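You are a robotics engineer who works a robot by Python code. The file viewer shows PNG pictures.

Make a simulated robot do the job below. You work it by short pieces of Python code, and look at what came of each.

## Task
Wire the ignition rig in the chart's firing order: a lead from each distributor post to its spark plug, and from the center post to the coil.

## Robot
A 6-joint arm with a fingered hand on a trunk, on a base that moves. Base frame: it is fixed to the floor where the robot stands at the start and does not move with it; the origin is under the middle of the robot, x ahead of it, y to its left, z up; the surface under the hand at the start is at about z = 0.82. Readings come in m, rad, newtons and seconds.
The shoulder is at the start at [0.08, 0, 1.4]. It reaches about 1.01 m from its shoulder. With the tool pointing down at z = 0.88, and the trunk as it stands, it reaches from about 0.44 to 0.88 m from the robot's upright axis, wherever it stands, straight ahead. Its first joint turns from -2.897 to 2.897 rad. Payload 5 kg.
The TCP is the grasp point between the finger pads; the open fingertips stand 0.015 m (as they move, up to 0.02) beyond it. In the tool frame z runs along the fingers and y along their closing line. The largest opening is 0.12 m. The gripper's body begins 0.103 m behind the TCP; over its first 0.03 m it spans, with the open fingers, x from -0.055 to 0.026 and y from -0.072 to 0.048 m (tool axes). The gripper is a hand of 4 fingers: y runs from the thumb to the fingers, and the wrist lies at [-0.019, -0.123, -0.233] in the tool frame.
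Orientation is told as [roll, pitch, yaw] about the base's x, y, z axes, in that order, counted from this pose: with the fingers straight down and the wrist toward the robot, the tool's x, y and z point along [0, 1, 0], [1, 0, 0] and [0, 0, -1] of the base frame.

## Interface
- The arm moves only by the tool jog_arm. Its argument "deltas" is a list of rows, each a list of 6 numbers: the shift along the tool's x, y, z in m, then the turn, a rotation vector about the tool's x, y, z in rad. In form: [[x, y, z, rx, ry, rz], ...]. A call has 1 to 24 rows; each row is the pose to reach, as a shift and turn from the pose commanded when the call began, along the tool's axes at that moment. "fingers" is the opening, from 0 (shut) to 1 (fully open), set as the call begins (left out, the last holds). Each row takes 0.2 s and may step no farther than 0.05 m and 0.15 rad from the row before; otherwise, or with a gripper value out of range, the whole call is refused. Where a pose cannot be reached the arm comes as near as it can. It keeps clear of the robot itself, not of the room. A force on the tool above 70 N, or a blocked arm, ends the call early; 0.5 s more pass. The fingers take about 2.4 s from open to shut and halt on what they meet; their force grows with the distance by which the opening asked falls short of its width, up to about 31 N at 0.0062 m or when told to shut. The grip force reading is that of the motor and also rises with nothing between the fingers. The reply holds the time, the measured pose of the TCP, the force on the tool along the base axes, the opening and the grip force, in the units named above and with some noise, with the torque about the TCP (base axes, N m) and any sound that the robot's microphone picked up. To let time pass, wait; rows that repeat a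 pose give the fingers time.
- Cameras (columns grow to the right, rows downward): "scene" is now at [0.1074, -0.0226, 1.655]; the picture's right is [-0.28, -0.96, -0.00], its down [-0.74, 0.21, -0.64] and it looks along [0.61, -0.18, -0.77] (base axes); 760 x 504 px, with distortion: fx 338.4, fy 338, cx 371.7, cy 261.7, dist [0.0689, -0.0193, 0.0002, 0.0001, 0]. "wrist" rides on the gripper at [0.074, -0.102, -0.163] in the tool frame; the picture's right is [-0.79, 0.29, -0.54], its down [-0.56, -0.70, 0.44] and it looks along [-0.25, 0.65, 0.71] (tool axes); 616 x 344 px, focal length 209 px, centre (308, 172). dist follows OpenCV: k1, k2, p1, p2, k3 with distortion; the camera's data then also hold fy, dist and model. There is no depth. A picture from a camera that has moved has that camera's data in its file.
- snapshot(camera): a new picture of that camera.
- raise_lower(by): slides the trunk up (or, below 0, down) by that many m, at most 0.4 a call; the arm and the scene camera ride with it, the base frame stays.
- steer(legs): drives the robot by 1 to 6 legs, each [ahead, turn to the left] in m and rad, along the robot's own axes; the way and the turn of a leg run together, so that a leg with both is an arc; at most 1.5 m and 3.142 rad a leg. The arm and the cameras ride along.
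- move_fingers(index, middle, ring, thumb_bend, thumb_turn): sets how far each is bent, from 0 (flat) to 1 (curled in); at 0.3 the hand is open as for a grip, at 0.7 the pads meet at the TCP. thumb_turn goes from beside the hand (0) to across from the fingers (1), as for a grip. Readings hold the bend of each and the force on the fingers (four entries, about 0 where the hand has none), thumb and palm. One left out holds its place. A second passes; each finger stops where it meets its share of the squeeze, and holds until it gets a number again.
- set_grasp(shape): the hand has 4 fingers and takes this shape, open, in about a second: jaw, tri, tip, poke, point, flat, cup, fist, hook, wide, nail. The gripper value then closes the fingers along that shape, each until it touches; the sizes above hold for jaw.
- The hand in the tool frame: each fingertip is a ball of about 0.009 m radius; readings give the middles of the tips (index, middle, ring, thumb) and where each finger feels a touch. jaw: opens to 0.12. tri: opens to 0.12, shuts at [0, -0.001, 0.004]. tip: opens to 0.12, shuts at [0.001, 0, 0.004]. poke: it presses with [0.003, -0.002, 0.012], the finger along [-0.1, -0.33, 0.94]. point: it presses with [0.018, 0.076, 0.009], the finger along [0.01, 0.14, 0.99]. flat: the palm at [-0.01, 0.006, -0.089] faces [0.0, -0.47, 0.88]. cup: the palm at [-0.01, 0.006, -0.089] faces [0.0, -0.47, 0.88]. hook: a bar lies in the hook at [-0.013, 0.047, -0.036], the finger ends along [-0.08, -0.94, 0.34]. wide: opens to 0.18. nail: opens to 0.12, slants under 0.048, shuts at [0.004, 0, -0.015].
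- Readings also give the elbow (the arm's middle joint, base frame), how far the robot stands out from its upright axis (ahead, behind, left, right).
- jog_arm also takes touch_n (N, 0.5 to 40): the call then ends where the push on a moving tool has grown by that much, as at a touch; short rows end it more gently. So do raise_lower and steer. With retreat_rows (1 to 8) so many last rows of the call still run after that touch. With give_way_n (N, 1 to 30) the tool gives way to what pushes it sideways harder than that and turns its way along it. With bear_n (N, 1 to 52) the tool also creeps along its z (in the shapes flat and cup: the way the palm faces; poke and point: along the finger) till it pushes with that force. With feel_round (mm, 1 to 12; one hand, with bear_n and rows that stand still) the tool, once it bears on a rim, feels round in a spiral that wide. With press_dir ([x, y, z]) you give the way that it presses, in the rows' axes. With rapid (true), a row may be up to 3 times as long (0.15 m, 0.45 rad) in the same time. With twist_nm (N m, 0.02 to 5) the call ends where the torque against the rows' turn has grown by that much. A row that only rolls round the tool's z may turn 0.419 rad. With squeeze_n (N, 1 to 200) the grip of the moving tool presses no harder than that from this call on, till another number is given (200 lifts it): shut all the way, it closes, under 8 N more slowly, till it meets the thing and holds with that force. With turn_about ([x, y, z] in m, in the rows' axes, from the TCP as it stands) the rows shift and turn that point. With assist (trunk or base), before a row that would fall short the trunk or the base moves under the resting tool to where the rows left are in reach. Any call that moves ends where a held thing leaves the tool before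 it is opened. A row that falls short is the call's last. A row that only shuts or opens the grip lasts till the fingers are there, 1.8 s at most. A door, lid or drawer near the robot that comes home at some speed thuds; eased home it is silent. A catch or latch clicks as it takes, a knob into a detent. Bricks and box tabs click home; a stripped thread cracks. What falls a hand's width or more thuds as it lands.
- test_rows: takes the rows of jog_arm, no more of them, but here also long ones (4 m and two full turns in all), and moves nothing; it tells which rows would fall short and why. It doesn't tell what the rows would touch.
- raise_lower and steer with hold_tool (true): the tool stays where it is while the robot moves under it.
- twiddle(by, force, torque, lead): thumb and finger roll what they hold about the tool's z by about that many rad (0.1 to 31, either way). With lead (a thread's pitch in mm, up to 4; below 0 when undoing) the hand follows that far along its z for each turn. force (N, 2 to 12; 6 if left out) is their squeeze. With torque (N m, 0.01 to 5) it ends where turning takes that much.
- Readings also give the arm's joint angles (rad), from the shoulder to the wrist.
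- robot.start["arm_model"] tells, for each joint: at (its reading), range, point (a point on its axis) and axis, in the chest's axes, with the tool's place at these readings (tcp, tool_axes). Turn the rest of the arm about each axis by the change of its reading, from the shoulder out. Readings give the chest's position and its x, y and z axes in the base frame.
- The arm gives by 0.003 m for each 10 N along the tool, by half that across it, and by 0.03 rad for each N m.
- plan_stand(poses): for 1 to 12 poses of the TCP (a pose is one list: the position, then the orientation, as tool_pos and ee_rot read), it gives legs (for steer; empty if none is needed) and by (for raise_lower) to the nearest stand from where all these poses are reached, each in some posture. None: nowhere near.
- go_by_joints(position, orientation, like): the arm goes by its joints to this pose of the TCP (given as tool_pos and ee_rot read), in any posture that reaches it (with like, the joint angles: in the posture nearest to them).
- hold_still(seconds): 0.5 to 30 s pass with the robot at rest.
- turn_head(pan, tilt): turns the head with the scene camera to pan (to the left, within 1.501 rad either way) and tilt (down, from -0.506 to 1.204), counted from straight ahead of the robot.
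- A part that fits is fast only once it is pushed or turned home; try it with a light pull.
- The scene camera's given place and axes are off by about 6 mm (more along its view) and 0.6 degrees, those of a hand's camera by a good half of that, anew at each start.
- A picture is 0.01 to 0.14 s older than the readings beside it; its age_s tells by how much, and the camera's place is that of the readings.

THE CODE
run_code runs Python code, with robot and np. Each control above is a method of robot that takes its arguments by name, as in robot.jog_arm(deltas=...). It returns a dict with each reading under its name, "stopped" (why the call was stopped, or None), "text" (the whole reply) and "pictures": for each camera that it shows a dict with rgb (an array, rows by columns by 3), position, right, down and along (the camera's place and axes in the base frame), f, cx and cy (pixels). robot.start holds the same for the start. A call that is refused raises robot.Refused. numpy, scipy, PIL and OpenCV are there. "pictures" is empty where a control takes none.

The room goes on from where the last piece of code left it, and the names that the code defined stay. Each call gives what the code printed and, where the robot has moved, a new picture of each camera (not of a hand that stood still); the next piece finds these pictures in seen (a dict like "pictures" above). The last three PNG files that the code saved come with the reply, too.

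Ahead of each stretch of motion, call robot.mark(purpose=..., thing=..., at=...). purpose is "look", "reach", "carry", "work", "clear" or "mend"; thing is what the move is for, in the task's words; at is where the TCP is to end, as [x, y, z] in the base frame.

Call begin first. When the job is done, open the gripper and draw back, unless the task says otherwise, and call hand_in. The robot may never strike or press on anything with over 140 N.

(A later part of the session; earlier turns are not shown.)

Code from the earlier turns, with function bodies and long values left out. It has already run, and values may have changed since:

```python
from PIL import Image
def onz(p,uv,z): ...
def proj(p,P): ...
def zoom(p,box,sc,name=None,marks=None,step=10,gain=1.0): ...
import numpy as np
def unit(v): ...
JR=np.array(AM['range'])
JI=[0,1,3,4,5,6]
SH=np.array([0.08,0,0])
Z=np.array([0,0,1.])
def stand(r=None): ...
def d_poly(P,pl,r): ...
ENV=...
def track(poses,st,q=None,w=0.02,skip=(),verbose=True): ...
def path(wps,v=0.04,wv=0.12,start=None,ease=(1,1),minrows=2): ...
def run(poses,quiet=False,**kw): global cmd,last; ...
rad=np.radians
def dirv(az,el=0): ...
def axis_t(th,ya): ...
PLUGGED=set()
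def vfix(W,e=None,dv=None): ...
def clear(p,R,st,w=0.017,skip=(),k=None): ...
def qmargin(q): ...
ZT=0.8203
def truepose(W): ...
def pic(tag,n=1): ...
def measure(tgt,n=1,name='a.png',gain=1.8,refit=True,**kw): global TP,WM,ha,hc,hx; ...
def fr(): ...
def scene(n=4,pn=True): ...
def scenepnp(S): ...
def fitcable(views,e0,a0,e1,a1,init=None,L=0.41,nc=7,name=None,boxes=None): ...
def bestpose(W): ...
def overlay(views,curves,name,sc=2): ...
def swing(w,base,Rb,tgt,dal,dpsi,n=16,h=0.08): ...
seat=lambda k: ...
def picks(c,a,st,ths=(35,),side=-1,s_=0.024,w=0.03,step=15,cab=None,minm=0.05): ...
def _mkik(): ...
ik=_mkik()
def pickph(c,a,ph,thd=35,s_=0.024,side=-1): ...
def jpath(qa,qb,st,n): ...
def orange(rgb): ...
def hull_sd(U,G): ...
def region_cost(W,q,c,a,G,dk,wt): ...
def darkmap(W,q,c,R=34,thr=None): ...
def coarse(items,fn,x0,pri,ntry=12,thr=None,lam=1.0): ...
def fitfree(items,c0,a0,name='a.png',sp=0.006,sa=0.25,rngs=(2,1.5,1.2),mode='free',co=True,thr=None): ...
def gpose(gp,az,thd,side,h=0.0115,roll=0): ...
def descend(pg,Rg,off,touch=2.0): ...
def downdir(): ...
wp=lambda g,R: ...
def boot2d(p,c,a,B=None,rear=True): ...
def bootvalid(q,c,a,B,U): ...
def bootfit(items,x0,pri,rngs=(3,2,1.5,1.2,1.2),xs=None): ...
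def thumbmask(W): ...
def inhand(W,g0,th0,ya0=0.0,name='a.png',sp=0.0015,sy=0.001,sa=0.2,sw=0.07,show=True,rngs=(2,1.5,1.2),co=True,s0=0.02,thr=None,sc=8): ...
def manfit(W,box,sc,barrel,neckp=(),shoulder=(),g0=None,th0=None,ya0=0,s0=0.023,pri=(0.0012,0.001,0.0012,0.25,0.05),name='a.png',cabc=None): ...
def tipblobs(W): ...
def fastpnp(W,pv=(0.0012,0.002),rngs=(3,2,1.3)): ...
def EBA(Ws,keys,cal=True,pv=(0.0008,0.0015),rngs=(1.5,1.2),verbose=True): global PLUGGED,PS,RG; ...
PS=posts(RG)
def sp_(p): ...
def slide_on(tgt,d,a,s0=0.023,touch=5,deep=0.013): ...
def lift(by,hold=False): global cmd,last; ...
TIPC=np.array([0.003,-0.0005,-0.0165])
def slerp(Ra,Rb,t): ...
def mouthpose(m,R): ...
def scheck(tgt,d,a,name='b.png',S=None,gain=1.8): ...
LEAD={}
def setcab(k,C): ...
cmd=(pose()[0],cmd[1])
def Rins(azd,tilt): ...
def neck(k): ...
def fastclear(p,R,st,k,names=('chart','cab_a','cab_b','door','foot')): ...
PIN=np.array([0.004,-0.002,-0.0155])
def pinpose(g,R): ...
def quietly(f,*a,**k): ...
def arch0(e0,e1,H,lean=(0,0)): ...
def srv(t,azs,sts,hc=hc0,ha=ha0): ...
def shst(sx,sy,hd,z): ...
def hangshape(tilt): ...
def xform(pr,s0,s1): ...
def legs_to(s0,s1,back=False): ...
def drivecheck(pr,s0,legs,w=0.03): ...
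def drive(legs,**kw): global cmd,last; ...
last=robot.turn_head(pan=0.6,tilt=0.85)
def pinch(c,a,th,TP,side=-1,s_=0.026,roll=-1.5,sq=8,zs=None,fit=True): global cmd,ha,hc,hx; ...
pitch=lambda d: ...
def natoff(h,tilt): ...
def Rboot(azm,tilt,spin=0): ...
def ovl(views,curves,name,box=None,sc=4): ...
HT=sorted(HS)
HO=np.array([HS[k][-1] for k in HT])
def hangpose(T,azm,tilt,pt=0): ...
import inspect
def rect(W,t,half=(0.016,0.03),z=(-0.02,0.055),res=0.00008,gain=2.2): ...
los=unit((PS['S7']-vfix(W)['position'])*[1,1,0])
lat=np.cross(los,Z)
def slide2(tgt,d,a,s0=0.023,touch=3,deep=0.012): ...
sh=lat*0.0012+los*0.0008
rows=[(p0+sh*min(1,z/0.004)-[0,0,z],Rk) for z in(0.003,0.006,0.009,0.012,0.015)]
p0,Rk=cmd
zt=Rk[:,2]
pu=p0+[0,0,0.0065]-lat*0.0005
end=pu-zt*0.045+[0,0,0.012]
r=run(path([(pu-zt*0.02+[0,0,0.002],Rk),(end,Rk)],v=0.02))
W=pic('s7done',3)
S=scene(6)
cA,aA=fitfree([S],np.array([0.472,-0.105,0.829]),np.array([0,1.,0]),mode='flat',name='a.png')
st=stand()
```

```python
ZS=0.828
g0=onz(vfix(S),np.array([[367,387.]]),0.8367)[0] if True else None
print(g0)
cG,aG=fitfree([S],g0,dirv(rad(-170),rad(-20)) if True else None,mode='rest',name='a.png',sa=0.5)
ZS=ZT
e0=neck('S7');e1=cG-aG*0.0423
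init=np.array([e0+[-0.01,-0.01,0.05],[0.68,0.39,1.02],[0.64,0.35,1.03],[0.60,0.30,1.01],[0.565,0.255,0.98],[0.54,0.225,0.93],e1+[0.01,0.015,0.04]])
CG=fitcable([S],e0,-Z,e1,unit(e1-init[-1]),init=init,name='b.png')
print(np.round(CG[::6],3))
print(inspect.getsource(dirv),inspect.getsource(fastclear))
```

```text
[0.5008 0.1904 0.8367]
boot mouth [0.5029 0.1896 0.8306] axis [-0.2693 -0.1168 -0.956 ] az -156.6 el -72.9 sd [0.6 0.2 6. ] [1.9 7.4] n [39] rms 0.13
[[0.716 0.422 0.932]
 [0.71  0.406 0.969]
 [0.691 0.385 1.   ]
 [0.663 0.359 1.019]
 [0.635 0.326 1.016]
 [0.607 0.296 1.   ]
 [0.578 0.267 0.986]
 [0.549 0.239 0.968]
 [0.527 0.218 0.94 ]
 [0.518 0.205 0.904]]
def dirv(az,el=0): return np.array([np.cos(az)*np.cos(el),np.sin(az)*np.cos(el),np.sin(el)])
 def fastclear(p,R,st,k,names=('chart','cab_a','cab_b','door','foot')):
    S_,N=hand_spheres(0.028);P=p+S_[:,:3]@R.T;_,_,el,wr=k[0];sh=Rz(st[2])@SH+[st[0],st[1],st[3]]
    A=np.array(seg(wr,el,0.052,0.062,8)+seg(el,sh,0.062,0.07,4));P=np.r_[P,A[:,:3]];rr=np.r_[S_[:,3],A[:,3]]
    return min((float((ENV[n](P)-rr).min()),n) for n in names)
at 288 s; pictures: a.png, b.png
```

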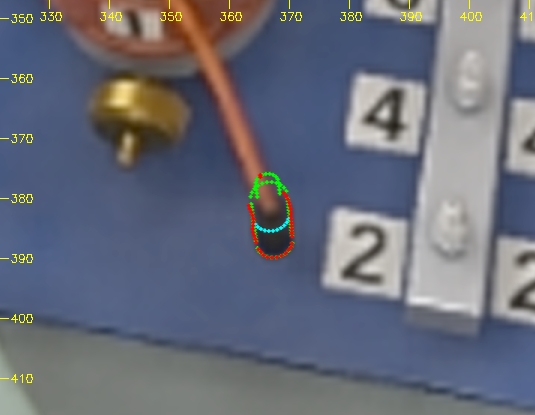

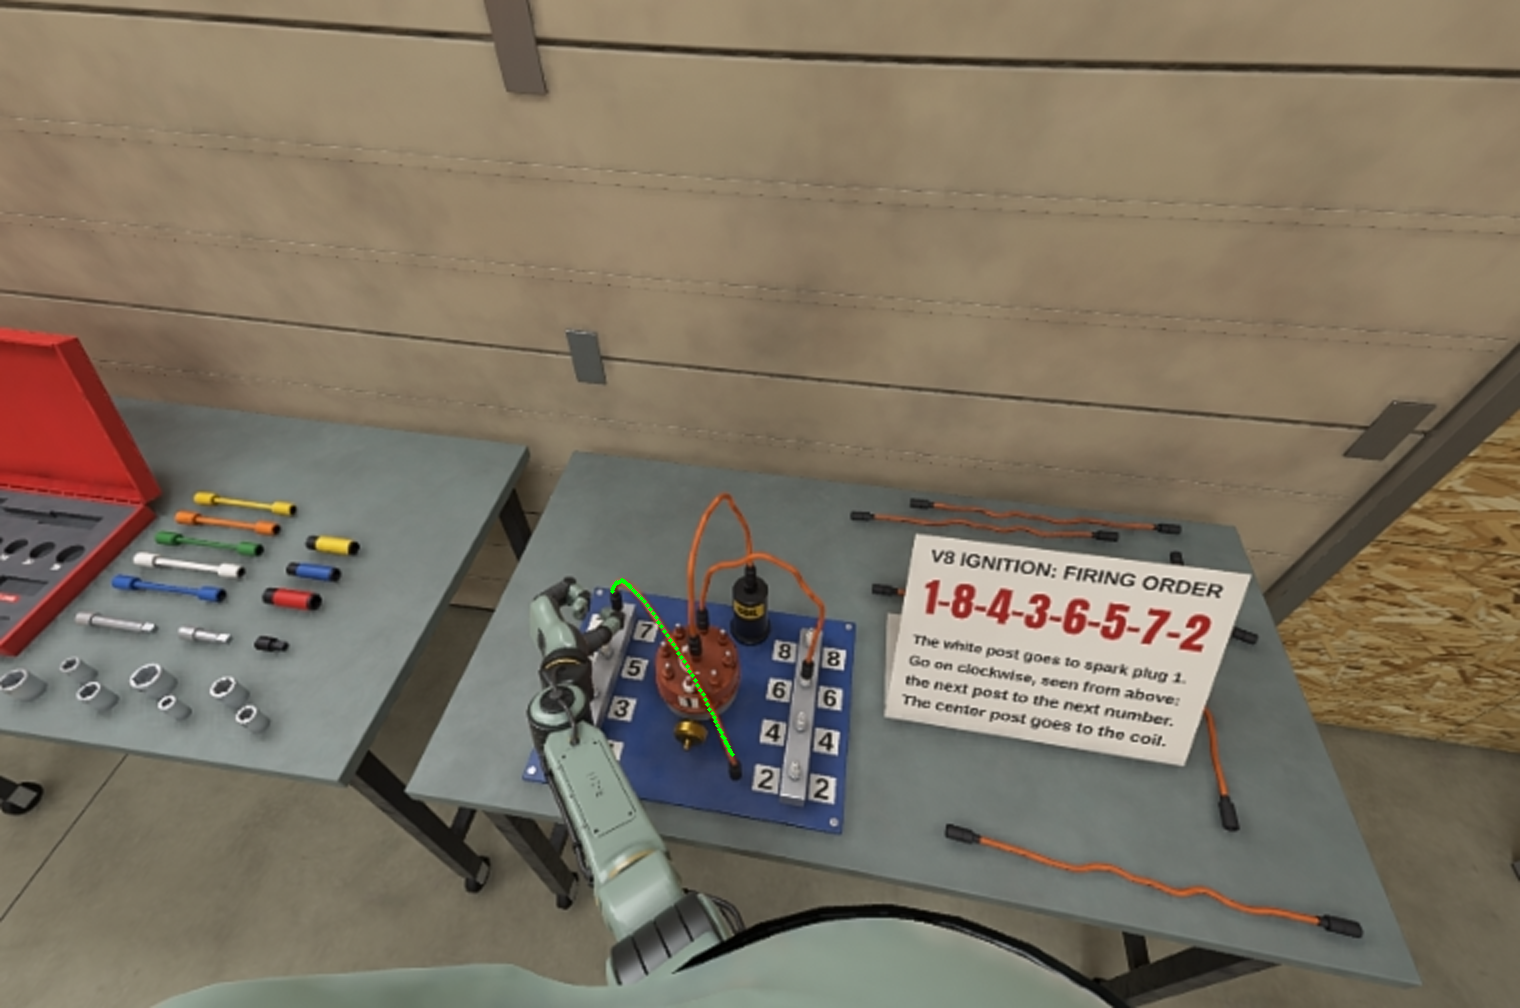

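```python
setcab('e',CG)
print(SH,JR)
st=stand()
hx=np.array([0.009,-0.002,-0.013,rad(21),0]);ha=axis_t(hx[3],0);hc=hx[:3]+ha*0.02
def show(p,R,st,w=0.0086,skip=(),n=3):
    k=ik(p,R,st,False)
    if not k: print('  no ik');return
    print('  ',np.round(p,3),' | '.join('%s m%.2f'%(np.round(x[0][JI],2),qmargin(x[0])) for x in k),clear(p,R,st,w,skip)[:n])
for zt_ in(1.555,1.49):
    s_=st[:3]+(zt_,);print('trunk',zt_)
    for az in(-10,-20,-30,-45):
        for tl in(21,):
            print(' S5',az,tl,end='');show(*mouthpose(PS['S5']-[0,0,0.018],Rins(az,tl)),s_,skip=('table','board'))
    for T,azm,tilt,spin in[((0.45,-0.1,0.84),80,90,0),((0.45,-0.1,0.84),80,90,30),((0.44,0.05,0.85),65,80,30),((0.44,0.14,0.84),54,70,30),((0.44,0.14,0.84),54,70,50),((0.44,0.14,0.83),54,45,60),((0.44,0.14,0.83),54,20,80)]:
        print(' hang',T,azm,tilt,spin,end='');show(*hangpose(T,azm,tilt,spin),s_,n=2)
```

```text
[0.08 0.   0.  ] [[-2.8623  2.8623]
 [-1.1519  2.1642]
 [ 0.      0.    ]
 [ 0.0349  2.5656]
 [-2.8623  2.8623]
 [-2.0071  2.0071]
 [-3.002   3.002 ]]
trunk 1.555
 S5 -10 21   [0.661 0.421 0.913] [-1.11  0.17  1.08 -1.76 -0.16  0.47] m0.44 | [-1.11  0.17  1.08  1.38  0.16 -2.68] m0.33 [(0.0036, 'rig', 'ttip'), (0.0589, 'cab_e', 'itip'), (0.1164, 'cab_a', 'wrist')]
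 S5 -20 21   [0.661 0.418 0.913] [-1.2   0.21  1.01 -1.63 -0.41  0.42] m0.48 | [-1.2   0.21  1.01  1.51  0.41 -2.72] m0.28 [(0.0036, 'rig', 'ttip'), (0.0567, 'cab_e', 'itip'), (0.1374, 'cab_a', 'wrist')]
 S5 -30 21   [0.66  0.416 0.913] [-1.27  0.29  0.9  -1.59 -0.64  0.48] m0.56 | [-1.27  0.29  0.9   1.55  0.64 -2.67] m0.34 [(0.0036, 'rig', 'ttip'), (0.0545, 'cab_e', 'itip'), (0.1464, 'cab_a', 'thumb')]
 S5 -45 21   [0.658 0.412 0.913] [-1.34  0.5   0.55 -1.58 -0.94  0.66] m0.52 | [-1.34  0.5   0.55  1.56  0.94 -2.48] m0.52 [(0.0036, 'rig', 'ttip'), (0.0483, 'cab_e', 'index'), (0.1449, 'table2', 'wrist')]
 hang (0.45, -0.1, 0.84) 80 90 0   [0.478 0.049 1.236] [-0.    0.1   2.61  0.51 -2.05  0.26] m-0.05 | [-0.    0.1   2.61 -2.63  2.05 -2.88] m-0.05 [(0.2316, 'cab_b', 'index'), (0.2771, 'cab_a', 'index')]
 hang (0.45, -0.1, 0.84) 80 90 30   [0.486 0.048 1.239] [ 0.11 -0.34  2.65  0.67 -1.26 -0.17] m-0.08 | [ 0.11 -0.34  2.65 -2.47  1.26  2.97] m-0.08 [(0.2434, 'cab_b', 'itip'), (0.2857, 'cab_a', 'index')]
 hang (0.44, 0.05, 0.85) 65 80 30   [0.517 0.191 1.234] [-1.06 -0.18  2.57 -0.74 -1.43  0.68] m-0.01 | [-1.06 -0.18  2.57  2.4   1.43 -2.46] m-0.01 [(0.1744, 'cab_b', 'itip'), (0.1784, 'cab_a', 'itip')]
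 hang (0.44, 0.14, 0.84) 54 70 30   [0.547 0.271 1.21 ] [-1.3   0.12  2.2  -1.08 -1.69  0.77] m0.32 | [-1.3   0.12  2.2   2.06  1.69 -2.37] m0.32 [(0.123, 'cab_a', 'index'), (0.147, 'cab_b', 'index')]
 hang (0.44, 0.14, 0.84) 54 70 50   [0.551 0.27  1.213] [-1.36 -0.04  2.14 -1.32 -1.39  0.89] m0.23 | [-1.36 -0.04  2.14  1.82  1.39 -2.25] m0.23 [(0.1266, 'cab_a', 'itip'), (0.1519, 'cab_b', 'itip')]
 hang (0.44, 0.14, 0.83) 54 45 60   [0.563 0.284 1.166] [-1.37 -0.02  1.97 -1.35 -1.31  0.58] m0.25 | [-1.37 -0.02  1.97  1.79  1.31 -2.56] m0.25 [(0.0917, 'cab_a', 'index'), (0.1253, 'cab_b', 'itip')]
 hang (0.44, 0.14, 0.83) 54 20 80   [0.572 0.295 1.125] [-1.32 -0.11  1.92 -1.27 -1.    0.16] m0.16 | [-1.32 -0.11  1.92  1.87  1.   -2.98] m0.02 [(0.0742, 'cab_a', 'itip'), (0.1163, 'cab_b', 'itip')]
trunk 1.49
 S5 -10 21   [0.661 0.421 0.913] [-1.11  0.11  1.36 -0.71 -0.25 -0.6 ] m0.38 | [-1.11  0.11  1.36  2.43  0.25  2.54] m0.38 [(0.0036, 'rig', 'ttip'), (0.0589, 'cab_e', 'itip'), (0.1164, 'cab_a', 'wrist')]
 S5 -20 21   [0.661 0.418 0.913] [-1.2   0.15  1.3  -1.14 -0.45 -0.11] m0.42 | [-1.2   0.15  1.3   2.    0.45  3.03] m-0.03 [(0.0036, 'rig', 'ttip'), (0.0567, 'cab_e', 'itip'), (0.1374, 'cab_a', 'wrist')]
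 S5 -30 21   [0.66  0.416 0.913] [-1.27  0.22  1.21 -1.28 -0.67  0.09] m0.49 | [-1.27  0.22  1.21  1.86  0.67 -3.05] m-0.05 [(0.0036, 'rig', 'ttip'), (0.0545, 'cab_e', 'itip'), (0.1464, 'cab_a', 'thumb')]
 S5 -45 21   [0.658 0.412 0.913] [-1.34  0.37  1.   -1.36 -0.97  0.29] m0.64 | [-1.34  0.37  1.    1.78  0.97 -2.85] m0.15 [(0.0036, 'rig', 'ttip'), (0.0483, 'cab_e', 'index'), (0.1449, 'table2', 'wrist')]
 hang (0.45, -0.1, 0.84) 80 90 0   [0.478 0.049 1.236] [-0.    0.32  2.67  0.61 -2.29  0.44] m-0.28 | [-0.    0.32  2.67 -2.53  2.29 -2.71] m-0.28 [(0.2316, 'cab_b', 'index'), (0.2709, 'table', 'fore')]
 hang (0.45, -0.1, 0.84) 80 90 30   [0.486 0.048 1.239] [ 0.11 -0.15  2.78  0.64 -1.52  0.02] m-0.21 | [ 0.11 -0.15  2.78 -2.5   1.52 -3.12] m-0.21 [(0.2434, 'cab_b', 'itip'), (0.2857, 'cab_a', 'index')]
 hang (0.44, 0.05, 0.85) 65 80 30   [0.517 0.191 1.234] [-1.06  0.    2.68 -0.73 -1.64  0.49] m-0.11 | [-1.06  0.    2.68  2.41  1.64 -2.66] m-0.11 [(0.1744, 'cab_b', 'itip'), (0.1784, 'cab_a', 'itip')]
 hang (0.44, 0.14, 0.84) 54 70 30   [0.547 0.271 1.21 ] [-1.3   0.24  2.28 -1.12 -1.78  0.58] m0.22 | [-1.3   0.24  2.28  2.03  1.78 -2.56] m0.22 [(0.123, 'cab_a', 'index'), (0.147, 'cab_b', 'index')]
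 hang (0.44, 0.14, 0.84) 54 70 50   [0.551 0.27  1.213] [-1.36  0.05  2.26 -1.29 -1.44  0.69] m0.30 | [-1.36  0.05  2.26  1.85  1.44 -2.45] m0.30 [(0.1266, 'cab_a', 'itip'), (0.1519, 'cab_b', 'itip')]
 hang (0.44, 0.14, 0.83) 54 45 60   [0.563 0.284 1.166] [-1.37  0.04  2.1  -1.31 -1.36  0.39] m0.31 | [-1.37  0.04  2.1   1.83  1.36 -2.75] m0.25 [(0.0917, 'cab_a', 'index'), (0.1253, 'cab_b', 'itip')]
 hang (0.44, 0.14, 0.83) 54 20 80   [0.572 0.295 1.125] [-1.32 -0.07  2.08 -1.16 -1.07 -0.05] m0.20 | [-1.32 -0.07  2.08  1.98  1.07  3.09] m-0.09 [(0.0742, 'cab_a', 'itip'), (0.1163, 'cab_b', 'itip')]
at 288 s; pictures: none, as the robot has not moved
```

```python
for T in[(0.445,-0.25,0.83),(0.445,-0.15,0.83),(0.44,-0.05,0.835),(0.44,0.03,0.84),(0.44,0.09,0.84),(0.44,0.14,0.835)]:
    print(T)
    for tilt in(90,70,50,30):
        best=[]
        for azm in(40,50,60,70,80):
            for spin in(-10,0,10,20,30,40,50,60,70):
                p,R=hangpose(T,azm,tilt,spin);k=ik(p,R,st,False)
                if k: best.append((round(qmargin(k[0][0] if k[0][0][5]<0 else k[1][0]),2),azm,spin,np.round(p,2),np.round((k[0][0] if k[0][0][5]<0 else k[1][0])[JI],2)))
        best.sort(key=lambda x:-x[0]);print('  tilt',tilt,best[0],[b[:3] for b in best if b[1]==60][0])
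```

```text
(0.445, -0.25, 0.83)
  tilt 90 (np.float64(0.2), 40, 10, array([ 0.56, -0.16,  1.23]), array([ 0.13,  0.15,  2.36,  0.06, -1.63,  0.43])) (np.float64(0.15), 60, 10)
  tilt 70 (np.float64(0.3), 40, 10, array([ 0.58, -0.15,  1.2 ]), array([-0.1 ,  0.21,  2.26, -0.33, -1.7 ,  0.3 ])) (np.float64(0.14), 60, 10)
  tilt 50 (np.float64(0.42), 40, 20, array([ 0.59, -0.14,  1.17]), array([-0.28,  0.15,  2.13, -0.66, -1.52,  0.17])) (np.float64(0.23), 60, 10)
  tilt 30 (np.float64(0.46), 40, 20, array([ 0.59, -0.14,  1.14]), array([-0.4 ,  0.19,  1.91, -0.93, -1.53,  0.09])) (np.float64(0.31), 60, 10)
(0.445, -0.15, 0.83)
  tilt 90 (np.float64(0.12), 40, 0, array([ 0.56, -0.05,  1.23]), array([-0.11,  0.18,  2.43, -0.07, -1.89,  0.62])) (np.float64(0.05), 60, 0)
  tilt 70 (np.float64(0.22), 40, 10, array([ 0.58, -0.05,  1.2 ]), array([-0.37,  0.17,  2.32, -0.52, -1.79,  0.45])) (np.float64(0.06), 60, 10)
  tilt 50 (np.float64(0.35), 40, 20, array([ 0.59, -0.04,  1.17]), array([-0.54,  0.14,  2.14, -0.83, -1.66,  0.31])) (np.float64(0.22), 60, 10)
  tilt 30 (np.float64(0.38), 40, 30, array([ 0.6 , -0.04,  1.14]), array([-0.65,  0.11,  1.96, -1.04, -1.52,  0.18])) (np.float64(0.28), 60, 10)
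(0.44, -0.05, 0.835)
  tilt 90 (np.float64(0.08), 40, 30, array([0.56, 0.04, 1.23]), array([-0.68, -0.15,  2.49, -0.77, -1.34,  0.9 ])) (np.float64(-0.04), 60, 0)
  tilt 70 (np.float64(0.23), 40, 20, array([0.57, 0.05, 1.2 ]), array([-0.72,  0.09,  2.34, -0.8 , -1.72,  0.61])) (np.float64(0.06), 60, 10)
  tilt 50 (np.float64(0.37), 40, 30, array([0.59, 0.06, 1.17]), array([-0.84,  0.1 ,  2.13, -1.03, -1.64,  0.44])) (np.float64(0.23), 60, 20)
  tilt 30 (np.float64(0.36), 40, 40, array([0.59, 0.06, 1.14]), array([-0.9 ,  0.09,  1.95, -1.16, -1.54,  0.26])) (np.float64(0.27), 60, 20)
(0.44, 0.03, 0.84)
  tilt 90 (np.float64(0.14), 40, 30, array([0.56, 0.12, 1.24]), array([-0.96, -0.07,  2.42, -0.98, -1.5 ,  1.02])) (np.float64(-0.03), 60, 30)
  tilt 70 (np.float64(0.31), 40, 30, array([0.58, 0.13, 1.21]), array([-0.99,  0.07,  2.25, -1.05, -1.66,  0.74])) (np.float64(0.11), 60, 20)
  tilt 50 (np.float64(0.37), 40, 40, array([0.59, 0.14, 1.18]), array([-1.05,  0.1 ,  2.06, -1.19, -1.6 ,  0.54])) (np.float64(0.27), 60, 30)
  tilt 30 (np.float64(0.36), 40, 50, array([0.6 , 0.14, 1.15]), array([-1.08,  0.09,  1.9 , -1.26, -1.51,  0.31])) (np.float64(0.31), 60, 30)
(0.44, 0.09, 0.84)
  tilt 90 (np.float64(0.23), 40, 30, array([0.56, 0.18, 1.24]), array([-1.13,  0.01,  2.34, -1.1 , -1.6 ,  1.08])) (np.float64(0.05), 60, 30)
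  tilt 70 (np.float64(0.34), 40, 40, array([0.58, 0.19, 1.21]), array([-1.17,  0.07,  2.13, -1.24, -1.59,  0.85])) (np.float64(0.21), 60, 30)
  tilt 50 (np.float64(0.36), 40, 50, array([0.59, 0.2 , 1.18]), array([-1.19,  0.09,  1.96, -1.32, -1.53,  0.62])) (np.float64(0.31), 60, 30)
  tilt 30 (np.float64(0.41), 40, 50, array([0.6 , 0.2 , 1.15]), array([-1.19,  0.18,  1.79, -1.3 , -1.6 ,  0.37])) (np.float64(0.36), 60, 40)
(0.44, 0.14, 0.835)
  tilt 90 (np.float64(0.33), 40, 30, array([0.56, 0.23, 1.23]), array([-1.24,  0.08,  2.24, -1.17, -1.66,  1.15])) (np.float64(0.14), 60, 30)
  tilt 70 (np.float64(0.35), 40, 40, array([0.58, 0.24, 1.21]), array([-1.27,  0.15,  2.02, -1.29, -1.65,  0.91])) (np.float64(0.31), 60, 30)
  tilt 50 (np.float64(0.41), 40, 50, array([0.59, 0.25, 1.18]), array([-1.28,  0.17,  1.84, -1.36, -1.59,  0.67])) (np.float64(0.35), 60, 40)
  tilt 30 (np.float64(0.44), 40, 60, array([0.6 , 0.25, 1.15]), array([-1.28,  0.17,  1.73, -1.36, -1.5 ,  0.41])) (np.float64(0.35), 60, 40)
at 288 s; pictures: none, as the robot has not moved
```

```python
azA=np.arctan2(aA[1],aA[0])
pg,Rg=gpose(cA-aA*0.026,azA,21,-1,h=0.0105,roll=rad(-1.5))
hov=(pg+[0,0,0.022],Rg)
q0=np.array(last['joint angles']);qe=[x[0] for x in ik(*hov,st) if x[0][5]<0][0]
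J=jpath(q0,qe,st,10)
for p,R in J: print(np.round(p,3),clear(p,R,st,0.028)[:2])
wp=[(np.array([0.655,0.425,0.985]),J[0][1]),(np.array([0.585,0.35,1.03]),J[2][1]),(np.array([0.50,0.21,1.02]),J[4][1]),(np.array([0.47,0.03,0.97]),J[6][1]),(hov[0]+[0,0.03,0.05],J[8][1]),hov]
rows=path(wp,v=0.045,wv=0.13)
t=track(rows,st,w=0.028)
```

```text
[0.72  0.311 0.917] [(-0.0192, 'rig', 'thumb'), (-0.0078, 'cab_e', 'palm')]
[0.722 0.198 0.888] [(-0.0374, 'rig', 'thumb'), (-0.0143, 'cab_e', 'wrist')]
[0.701 0.1   0.858] [(-0.0156, 'rig', 'thumb'), (-0.0113, 'cab_e', 'cam')]
[0.663 0.023 0.83 ] [(-0.017, 'rig', 'palm'), (-0.0033, 'cab_b', 'palm')]
[ 0.619 -0.033  0.807] [(-0.016, 'table', 'index'), (-0.015, 'chart', 'palm')]
[ 0.575 -0.068  0.791] [(-0.0289, 'table', 'index'), (-0.0135, 'chart', 'index')]
[ 0.539 -0.089  0.785] [(-0.0294, 'table', 'index'), (0.0173, 'chart', 'index')]
[ 0.511 -0.102  0.791] [(-0.0264, 'table', 'index'), (0.0426, 'chart', 'index')]
[ 0.492 -0.113  0.808] [(-0.0055, 'table', 'index'), (0.0671, 'chart', 'index')]
[ 0.479 -0.129  0.836] [(0.0255, 'table', 'thumb'), (0.0995, 'chart', 'index')]
rows 22 joint margin 0.11 (15, 1) max dq 0.20 end q [ 0.46  0.04  0.    1.32  0.77 -1.21 -0.93] 
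 clear [(0.0254, 'table', 'thumb', 21), (0.0277, 'rig', 'cam', 0), (0.0388, 'cab_e', 'ttip', 0), (0.0459, 'cab_a', 'index', 10), (0.0903, 'cab_b', 'index', 9), (0.0973, 'board', 'cam', 0)]
at 288 s; pictures: none, as the robot has not moved
```

```python
robot.mark(purpose="reach",thing="boot of the near ignition lead",at=list(map(float,pg)))
r=run(rows,fingers=0.23)
W=pic('hovA',3)
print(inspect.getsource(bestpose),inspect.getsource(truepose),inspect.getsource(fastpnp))
try:
    print(fastpnp(W))
except Exception as e: print(e)
TP=truepose(W);print('true-cmd',(TP[0]-cmd[0])*1000)
c,a=fitfree([W],cA,aA,mode='flat',name='a.png')
```

```text
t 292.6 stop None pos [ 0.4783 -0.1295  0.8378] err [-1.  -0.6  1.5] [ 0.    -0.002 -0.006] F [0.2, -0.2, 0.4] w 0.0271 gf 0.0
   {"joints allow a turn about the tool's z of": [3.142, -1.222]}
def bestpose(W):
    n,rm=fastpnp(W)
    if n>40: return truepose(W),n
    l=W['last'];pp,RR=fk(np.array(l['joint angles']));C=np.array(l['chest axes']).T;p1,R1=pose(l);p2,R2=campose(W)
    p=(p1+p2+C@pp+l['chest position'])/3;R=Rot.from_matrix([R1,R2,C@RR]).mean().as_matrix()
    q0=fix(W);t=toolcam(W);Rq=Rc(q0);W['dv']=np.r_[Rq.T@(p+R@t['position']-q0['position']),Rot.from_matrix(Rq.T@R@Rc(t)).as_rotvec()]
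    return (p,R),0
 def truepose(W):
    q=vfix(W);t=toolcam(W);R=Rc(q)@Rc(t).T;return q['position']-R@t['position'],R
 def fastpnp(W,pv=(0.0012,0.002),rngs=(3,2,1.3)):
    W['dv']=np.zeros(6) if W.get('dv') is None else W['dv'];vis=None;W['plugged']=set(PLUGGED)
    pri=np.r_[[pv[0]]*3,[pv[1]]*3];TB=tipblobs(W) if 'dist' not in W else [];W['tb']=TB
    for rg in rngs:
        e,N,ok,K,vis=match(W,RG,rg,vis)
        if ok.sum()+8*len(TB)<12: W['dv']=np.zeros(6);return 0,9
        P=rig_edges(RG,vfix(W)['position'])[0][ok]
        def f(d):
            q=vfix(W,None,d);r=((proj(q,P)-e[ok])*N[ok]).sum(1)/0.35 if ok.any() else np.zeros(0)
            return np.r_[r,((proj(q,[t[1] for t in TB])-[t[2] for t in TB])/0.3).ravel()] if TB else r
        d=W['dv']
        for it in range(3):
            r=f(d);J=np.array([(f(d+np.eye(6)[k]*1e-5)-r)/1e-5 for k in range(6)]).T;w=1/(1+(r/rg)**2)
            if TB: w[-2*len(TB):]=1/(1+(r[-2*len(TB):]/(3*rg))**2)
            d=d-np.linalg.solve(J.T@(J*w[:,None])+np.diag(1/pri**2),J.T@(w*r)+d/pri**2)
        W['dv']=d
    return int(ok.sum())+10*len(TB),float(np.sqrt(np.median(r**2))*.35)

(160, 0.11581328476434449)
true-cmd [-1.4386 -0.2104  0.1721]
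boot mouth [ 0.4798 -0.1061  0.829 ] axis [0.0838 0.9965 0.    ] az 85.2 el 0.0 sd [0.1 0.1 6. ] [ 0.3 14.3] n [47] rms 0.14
at 293 s; pictures: scene, wrist, a.png
```

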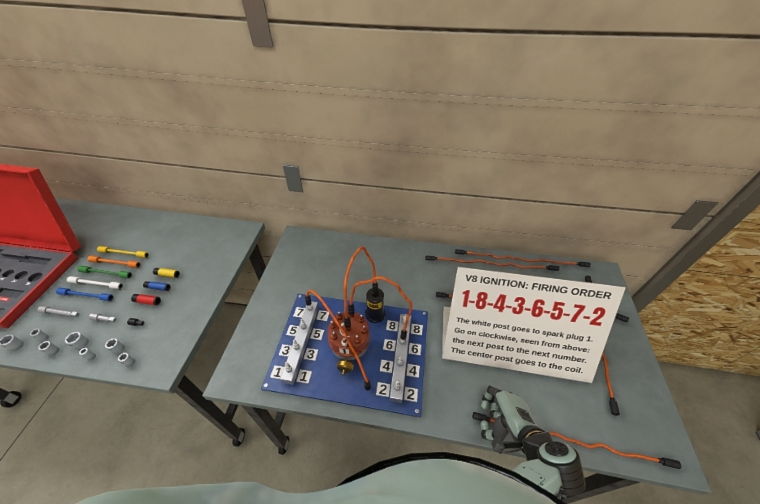

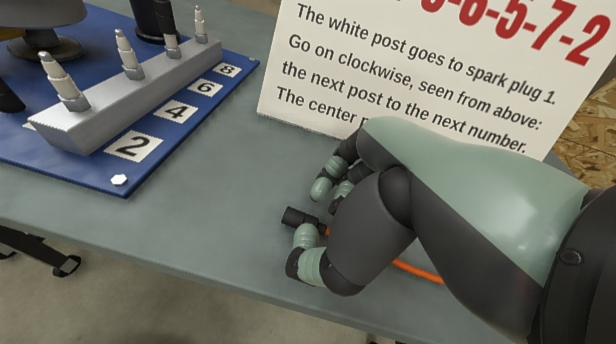

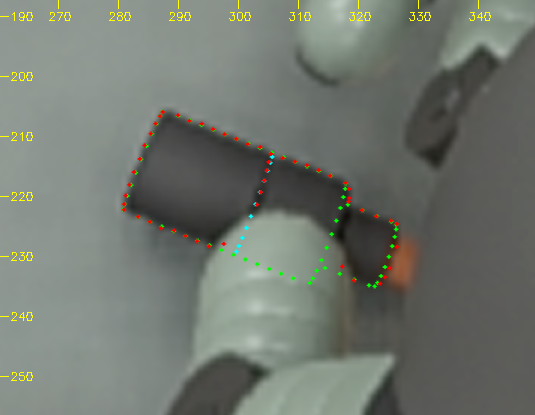

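```python
robot.mark(purpose="reach",thing="boot of the near ignition lead",at=list(map(float,pg)))
W=pinch(c,a,21,TP)
```

```text
t 294.6 stop stopped in row 6: the force on the tool changed by as much as was asked; the commanded pose now lies on the row's line, as far along as the tool got pos [ 0.4789 -0.1292  0.8152] err [0. 0. 0.] [0. 0. 0.] F [0.5, -0.2, 0.1] w 0.0276 gf 0.0
   {"joints allow a turn about the tool's z of": [2.967, -0.873], 'stopped in row 6': "the force on the tool changed by as much as was asked; the commanded pose now lies on the row's line, as far along as the tool got"}
[[ 0.501  -0.1323  0.8301]
 [ 0.4544 -0.1295  0.8321]]
t 297.0 stop None pos [ 0.4769 -0.1292  0.8124] err [-2.   0.  -2.8] [-0.002 -0.002  0.002] F [0.0, 0.3, 2.4] w 0.0116 gf 7.7
   {'mean force': [-0.34, 0.02, 2.94], 'touch': [[0.0053, 0.0063, -0.0151], None, None, [0.0032, -0.0122, -0.0152]], "joints allow a turn about the tool's z of": [2.967, -0.873]}
  fingers [6.8, 0.0, 0.1, 0.0, 8.2, 0.1] [0.0055, 0.0134, -0.0151] [0.0024, -0.0181, -0.0166] [[0.0053, 0.0063, -0.0151], None, None, [0.0032, -0.0122, -0.0152]]
inhand pt [  8.5  -3.2 -14.2] th 23.1 yaw -1.3 sd [0.24 0.47 0.75] [1.5 1. ] mouth [26.9 -3.6 -6.3] n 33 5 rms 0.14
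at 297 s; pictures: scene, wrist, a.png
```

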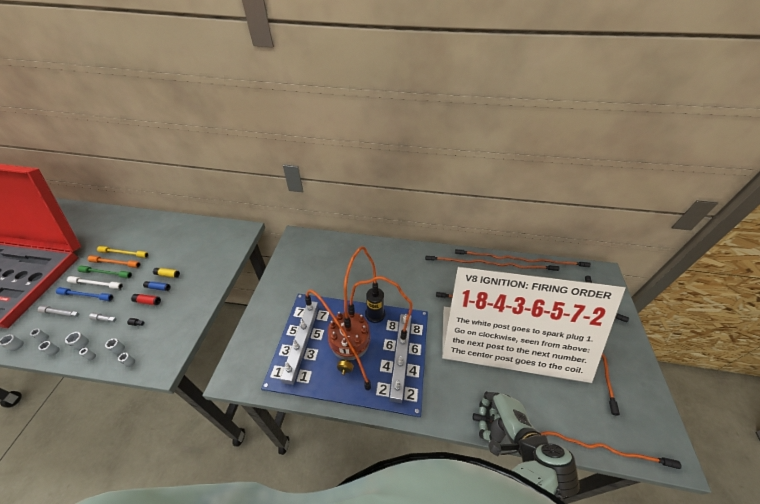

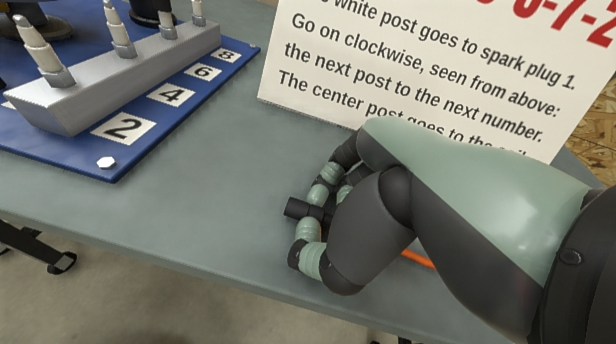

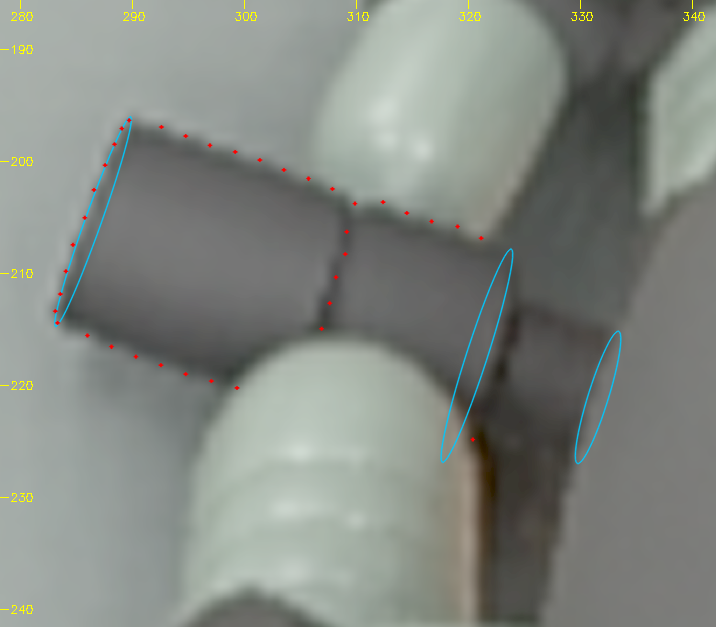

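```python
p0,R0_=cmd
g0=p0+R0_@PIN
wp=[(p0+[0,0,0.03],R0_),
    pinpose([0.492,-0.125,0.95],Rboot(82,86,0)),
    pinpose([0.53,-0.08,1.09],Rboot(68,72,6)),
    hangpose((0.445,-0.12,0.835),57,60,15),
    hangpose((0.44,0.03,0.85),55,60,28),
    hangpose((0.44,0.14,0.845),54,56,42)]
rows=[(p0+[0,0,0.006],R0_)]+path(wp,v=0.03,wv=0.10,start=(p0+[0,0,0.006],R0_))
t=track(rows,stand(),w=0.0086)
if t['margin']>0.08:
    robot.mark(purpose="carry",thing="ignition lead to spark plug 5",at=list(map(float,mouthpose(PS['S5']+[0,0,0.01],Rins(-25,15))[0])))
    r=run(rows,squeeze_n=21);fr()
    W=pic('carryA',1);hc,ha,hx=inhand(W,hx[:3],hx[3],hx[4],name='a.png',sa=0.4)
```

```text
rows 26 joint margin 0.12 (16, 3) max dq 0.13 end q [-1.34  0.08  0.    2.1  -1.19 -1.55  0.65] 
 clear [(0.0078, 'table', 'thumb', 0), (0.0943, 'chart', 'index', 0), (0.0965, 'foot', 'index', 0), (0.1086, 'cab_a', 'index', 24), (0.1248, 'cab_b', 'index', 21), (0.1536, 'board', 'thumb', 0)]
t 303.4 stop None pos [0.553  0.2783 1.1934] err [-2.4  0.  -0.8] [-0.003 -0.005 -0.003] F [0.4, 0.2, 0.1] w 0.0096 gf 20.9
   {'touch': [[0.0041, 0.0055, -0.0148], None, None, [0.0052, -0.0103, -0.0167]], "joints allow a turn about the tool's z of": [0.873, -1.745]}
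  fingers [19.0, 0.0, 0.1, 0.0, 19.1, 0.1] [0.0045, 0.0121, -0.0151] [0.0046, -0.0172, -0.0162] [[0.0041, 0.0055, -0.0148], None, None, [0.0052, -0.0103, -0.0167]]
inhand pt [  9.7  -2.  -13.3] th 7.9 yaw 1.7 sd [0.21 0.33 0.5 ] [0.7 0.4] mouth [ 29.5  -1.4 -10.5] n 43 4 rms 0.18
at 303 s; pictures: scene, wrist, a.png
```

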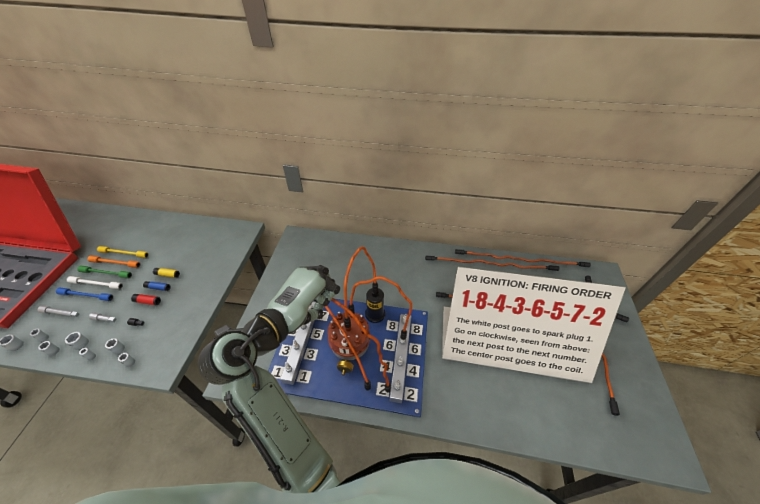

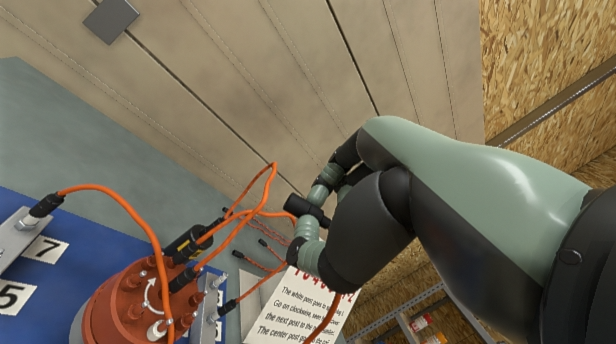

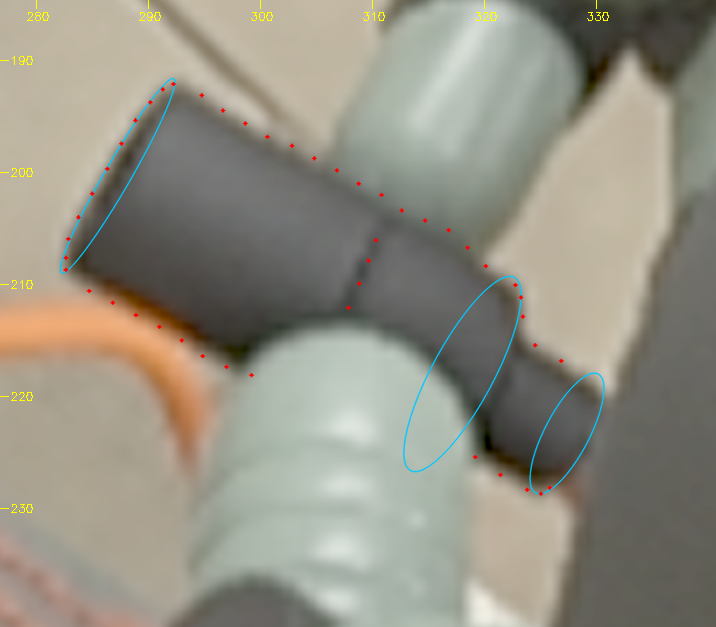

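```python
S=scene(6);print(scenepnp(S));q=vfix(S)
zoom(S,(310,270,440,420),7,'b.png',step=10,gain=1.5,marks=proj(q,np.array([[0.44,0.14,0.82],[0.44,0.14,0.85],[0.5,0.14,0.828]])))
for z in(0.83,0.85,0.88,0.91): print(z,onz(q,np.array([[388,390.]]),z))
print(q['position'])
```

```text
(327, 0.15931466597191313)
0.83 [[0.5051 0.1302 0.83  ]]
0.85 [[0.4977 0.1297 0.85  ]]
0.88 [[0.4868 0.1291 0.88  ]]
0.91 [[0.4758 0.1284 0.91  ]]
[0.1452 0.1091 1.8129]
at 307 s; pictures: b.png
```

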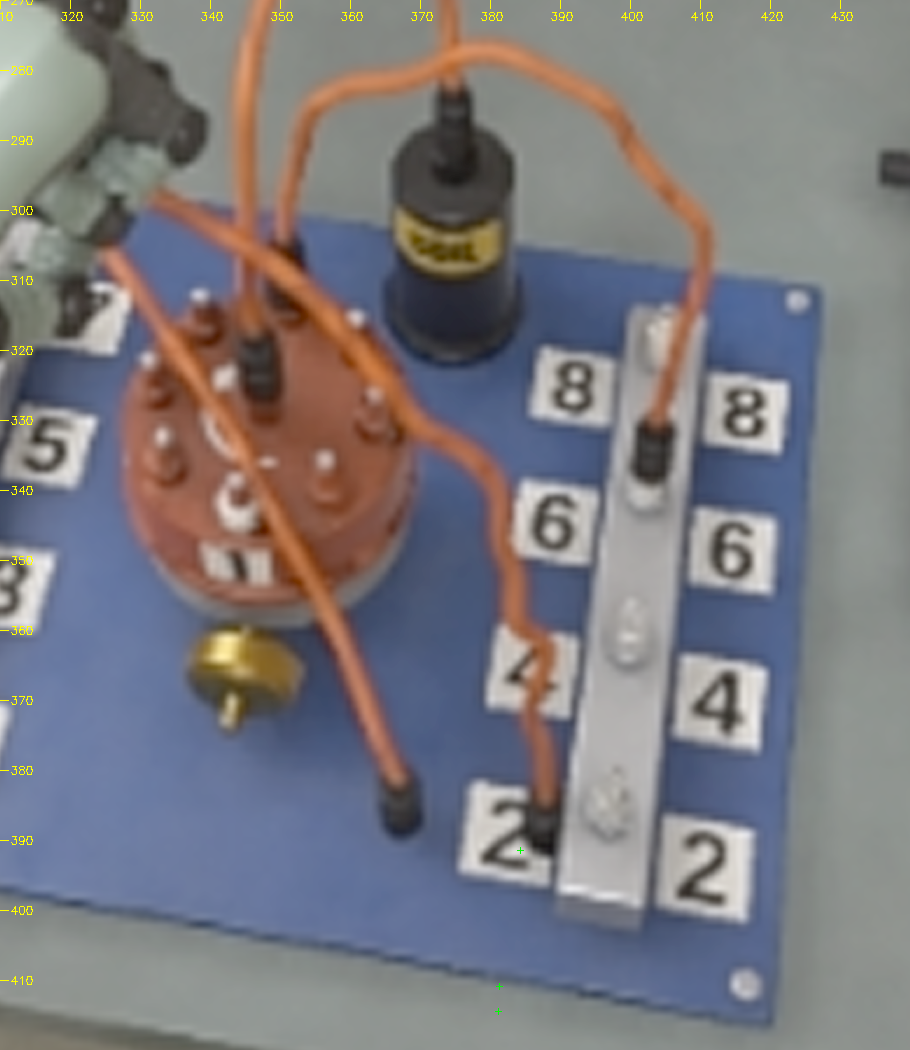

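```python
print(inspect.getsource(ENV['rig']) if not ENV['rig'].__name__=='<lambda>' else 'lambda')
bootG=np.array([cG,cG-aG*0.042]);ENV['bootG']=lambda P:d_poly(P,bootG,0.0087)
st=stand();ZS=0.828
for m in[(0.43,0.13),(0.44,0.14),(0.455,0.16),(0.44,0.19),(0.43,0.22),(0.44,0.26),(0.46,0.135)]:
    az=np.arctan2(m[1]-0.4216,m[0]-0.6455)
    for daz in(-25,0,25):
        a_=dirv(az+rad(daz));c_=np.r_[m,0.8367]
        pg_,Rg_=gpose(c_-a_*0.026,az+rad(daz),21,-1,h=0.0182,roll=rad(-1.5))
        print(m,int(np.degrees(az))+daz,end='');show(pg_,Rg_,st,0.028,skip=('table','board'))
ZS=ZT
hc_=np.array([0.028,-0.002,-0.006])
for az in(50,60,70,80):
    for tl in(21,30):
        R_=Rins(az,tl);print('P5',az,tl,end='');show(PS['P5']-[0,0,0.015]-R_@(np.array([0.009,-0.002,-0.013])+axis_t(rad(tl),0)*0.02),R_,st)
```

```text
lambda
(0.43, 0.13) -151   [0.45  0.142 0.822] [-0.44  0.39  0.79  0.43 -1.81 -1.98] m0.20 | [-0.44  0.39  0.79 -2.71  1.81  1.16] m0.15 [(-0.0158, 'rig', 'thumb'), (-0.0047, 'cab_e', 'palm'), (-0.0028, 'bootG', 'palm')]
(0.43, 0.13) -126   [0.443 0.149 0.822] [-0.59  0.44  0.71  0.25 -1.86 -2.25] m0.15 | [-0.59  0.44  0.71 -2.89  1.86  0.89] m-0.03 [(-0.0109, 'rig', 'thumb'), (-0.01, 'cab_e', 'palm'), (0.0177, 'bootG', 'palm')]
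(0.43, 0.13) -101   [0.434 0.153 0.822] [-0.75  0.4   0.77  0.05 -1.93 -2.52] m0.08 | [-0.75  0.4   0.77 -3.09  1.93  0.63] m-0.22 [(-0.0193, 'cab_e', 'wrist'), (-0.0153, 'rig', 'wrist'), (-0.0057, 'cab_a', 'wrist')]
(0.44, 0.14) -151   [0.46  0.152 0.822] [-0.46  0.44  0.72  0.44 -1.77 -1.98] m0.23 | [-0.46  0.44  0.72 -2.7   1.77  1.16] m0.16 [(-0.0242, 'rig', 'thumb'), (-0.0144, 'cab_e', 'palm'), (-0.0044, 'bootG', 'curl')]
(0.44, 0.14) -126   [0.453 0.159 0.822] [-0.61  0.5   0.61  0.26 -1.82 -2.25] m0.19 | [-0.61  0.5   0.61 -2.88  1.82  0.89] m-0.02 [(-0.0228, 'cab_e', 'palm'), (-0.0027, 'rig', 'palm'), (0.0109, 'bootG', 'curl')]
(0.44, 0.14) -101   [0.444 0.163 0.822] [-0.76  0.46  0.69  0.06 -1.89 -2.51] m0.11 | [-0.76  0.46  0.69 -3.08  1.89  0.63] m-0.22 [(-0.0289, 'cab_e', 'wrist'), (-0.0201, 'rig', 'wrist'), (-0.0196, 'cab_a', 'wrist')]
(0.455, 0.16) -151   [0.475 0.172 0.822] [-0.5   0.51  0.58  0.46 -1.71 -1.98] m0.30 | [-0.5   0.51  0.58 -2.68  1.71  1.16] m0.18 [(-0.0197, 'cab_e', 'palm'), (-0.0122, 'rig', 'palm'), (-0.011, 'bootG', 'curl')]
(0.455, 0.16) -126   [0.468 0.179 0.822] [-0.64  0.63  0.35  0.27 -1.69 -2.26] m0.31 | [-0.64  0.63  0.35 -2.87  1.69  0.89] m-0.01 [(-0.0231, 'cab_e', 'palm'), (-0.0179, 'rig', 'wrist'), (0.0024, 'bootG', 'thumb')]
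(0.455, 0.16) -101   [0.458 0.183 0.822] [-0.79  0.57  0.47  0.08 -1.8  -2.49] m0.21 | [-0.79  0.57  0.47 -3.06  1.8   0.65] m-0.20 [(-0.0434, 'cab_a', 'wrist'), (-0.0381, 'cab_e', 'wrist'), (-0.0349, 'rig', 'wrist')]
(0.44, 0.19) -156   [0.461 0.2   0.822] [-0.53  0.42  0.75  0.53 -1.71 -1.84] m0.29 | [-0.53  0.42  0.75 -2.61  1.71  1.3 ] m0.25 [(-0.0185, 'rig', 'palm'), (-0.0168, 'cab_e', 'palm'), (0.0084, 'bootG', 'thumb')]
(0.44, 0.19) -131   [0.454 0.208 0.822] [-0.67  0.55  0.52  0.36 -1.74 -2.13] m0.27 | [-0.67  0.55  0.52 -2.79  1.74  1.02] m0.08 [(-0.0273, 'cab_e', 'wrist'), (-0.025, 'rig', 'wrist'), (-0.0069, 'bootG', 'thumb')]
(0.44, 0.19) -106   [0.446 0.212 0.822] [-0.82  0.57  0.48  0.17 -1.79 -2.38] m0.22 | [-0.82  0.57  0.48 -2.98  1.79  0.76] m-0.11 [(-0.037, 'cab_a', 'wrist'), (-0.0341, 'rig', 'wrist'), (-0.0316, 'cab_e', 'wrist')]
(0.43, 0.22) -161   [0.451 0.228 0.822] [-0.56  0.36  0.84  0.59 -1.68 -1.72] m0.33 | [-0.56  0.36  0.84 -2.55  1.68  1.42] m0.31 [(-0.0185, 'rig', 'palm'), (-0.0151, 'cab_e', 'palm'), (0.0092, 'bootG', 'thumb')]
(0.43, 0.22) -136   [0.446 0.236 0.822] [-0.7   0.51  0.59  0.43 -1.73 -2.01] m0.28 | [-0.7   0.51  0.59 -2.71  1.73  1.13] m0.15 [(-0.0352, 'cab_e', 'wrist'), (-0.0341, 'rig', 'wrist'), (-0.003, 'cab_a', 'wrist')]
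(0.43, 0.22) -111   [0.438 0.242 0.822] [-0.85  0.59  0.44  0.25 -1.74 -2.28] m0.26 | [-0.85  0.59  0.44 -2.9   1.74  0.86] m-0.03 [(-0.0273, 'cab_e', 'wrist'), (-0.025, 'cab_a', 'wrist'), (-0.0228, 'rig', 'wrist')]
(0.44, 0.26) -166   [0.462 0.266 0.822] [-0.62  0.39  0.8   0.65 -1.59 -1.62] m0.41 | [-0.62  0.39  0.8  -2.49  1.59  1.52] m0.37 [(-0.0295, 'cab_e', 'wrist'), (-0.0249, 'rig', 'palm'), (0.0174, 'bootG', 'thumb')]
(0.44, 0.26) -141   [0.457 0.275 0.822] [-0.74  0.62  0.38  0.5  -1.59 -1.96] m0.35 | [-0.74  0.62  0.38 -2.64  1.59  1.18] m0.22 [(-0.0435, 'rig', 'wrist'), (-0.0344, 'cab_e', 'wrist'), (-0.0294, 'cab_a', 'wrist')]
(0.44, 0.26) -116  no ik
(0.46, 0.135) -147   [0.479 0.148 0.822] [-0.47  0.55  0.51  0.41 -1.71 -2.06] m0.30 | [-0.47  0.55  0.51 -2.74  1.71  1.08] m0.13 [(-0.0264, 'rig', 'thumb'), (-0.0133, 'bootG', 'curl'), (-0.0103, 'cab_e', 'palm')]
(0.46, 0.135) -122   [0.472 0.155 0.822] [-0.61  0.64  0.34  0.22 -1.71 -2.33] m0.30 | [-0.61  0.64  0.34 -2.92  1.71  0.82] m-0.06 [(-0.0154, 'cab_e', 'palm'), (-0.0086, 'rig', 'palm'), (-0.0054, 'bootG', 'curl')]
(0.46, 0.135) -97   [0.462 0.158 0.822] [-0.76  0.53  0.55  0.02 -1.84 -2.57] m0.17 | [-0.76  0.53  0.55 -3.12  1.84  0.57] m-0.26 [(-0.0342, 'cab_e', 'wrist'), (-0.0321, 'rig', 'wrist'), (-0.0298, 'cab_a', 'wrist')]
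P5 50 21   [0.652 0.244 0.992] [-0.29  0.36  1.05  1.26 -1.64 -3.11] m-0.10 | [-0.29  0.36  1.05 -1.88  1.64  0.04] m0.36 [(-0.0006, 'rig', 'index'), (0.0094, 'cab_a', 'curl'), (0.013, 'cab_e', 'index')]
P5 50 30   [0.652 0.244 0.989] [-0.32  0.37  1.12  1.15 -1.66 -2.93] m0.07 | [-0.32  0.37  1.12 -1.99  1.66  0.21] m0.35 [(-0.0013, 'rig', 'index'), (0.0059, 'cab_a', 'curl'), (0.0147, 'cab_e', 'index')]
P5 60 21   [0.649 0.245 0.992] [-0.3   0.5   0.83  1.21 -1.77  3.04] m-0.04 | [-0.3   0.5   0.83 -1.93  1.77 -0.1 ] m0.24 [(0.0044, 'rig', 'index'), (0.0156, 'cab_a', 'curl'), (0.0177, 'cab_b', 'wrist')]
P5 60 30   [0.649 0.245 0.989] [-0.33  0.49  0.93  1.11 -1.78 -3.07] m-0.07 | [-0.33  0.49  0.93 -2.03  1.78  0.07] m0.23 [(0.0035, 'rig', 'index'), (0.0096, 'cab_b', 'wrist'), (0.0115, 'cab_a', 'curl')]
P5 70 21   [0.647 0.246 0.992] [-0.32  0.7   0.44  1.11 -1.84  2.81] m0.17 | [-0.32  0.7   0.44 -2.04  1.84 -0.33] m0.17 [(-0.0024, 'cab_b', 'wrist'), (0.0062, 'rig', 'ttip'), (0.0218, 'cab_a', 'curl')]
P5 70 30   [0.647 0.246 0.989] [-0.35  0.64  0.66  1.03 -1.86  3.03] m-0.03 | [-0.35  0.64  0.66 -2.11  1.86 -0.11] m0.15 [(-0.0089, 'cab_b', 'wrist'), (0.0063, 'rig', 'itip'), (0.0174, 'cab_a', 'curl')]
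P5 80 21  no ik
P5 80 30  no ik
at 307 s; pictures: none, as the robot has not moved
```

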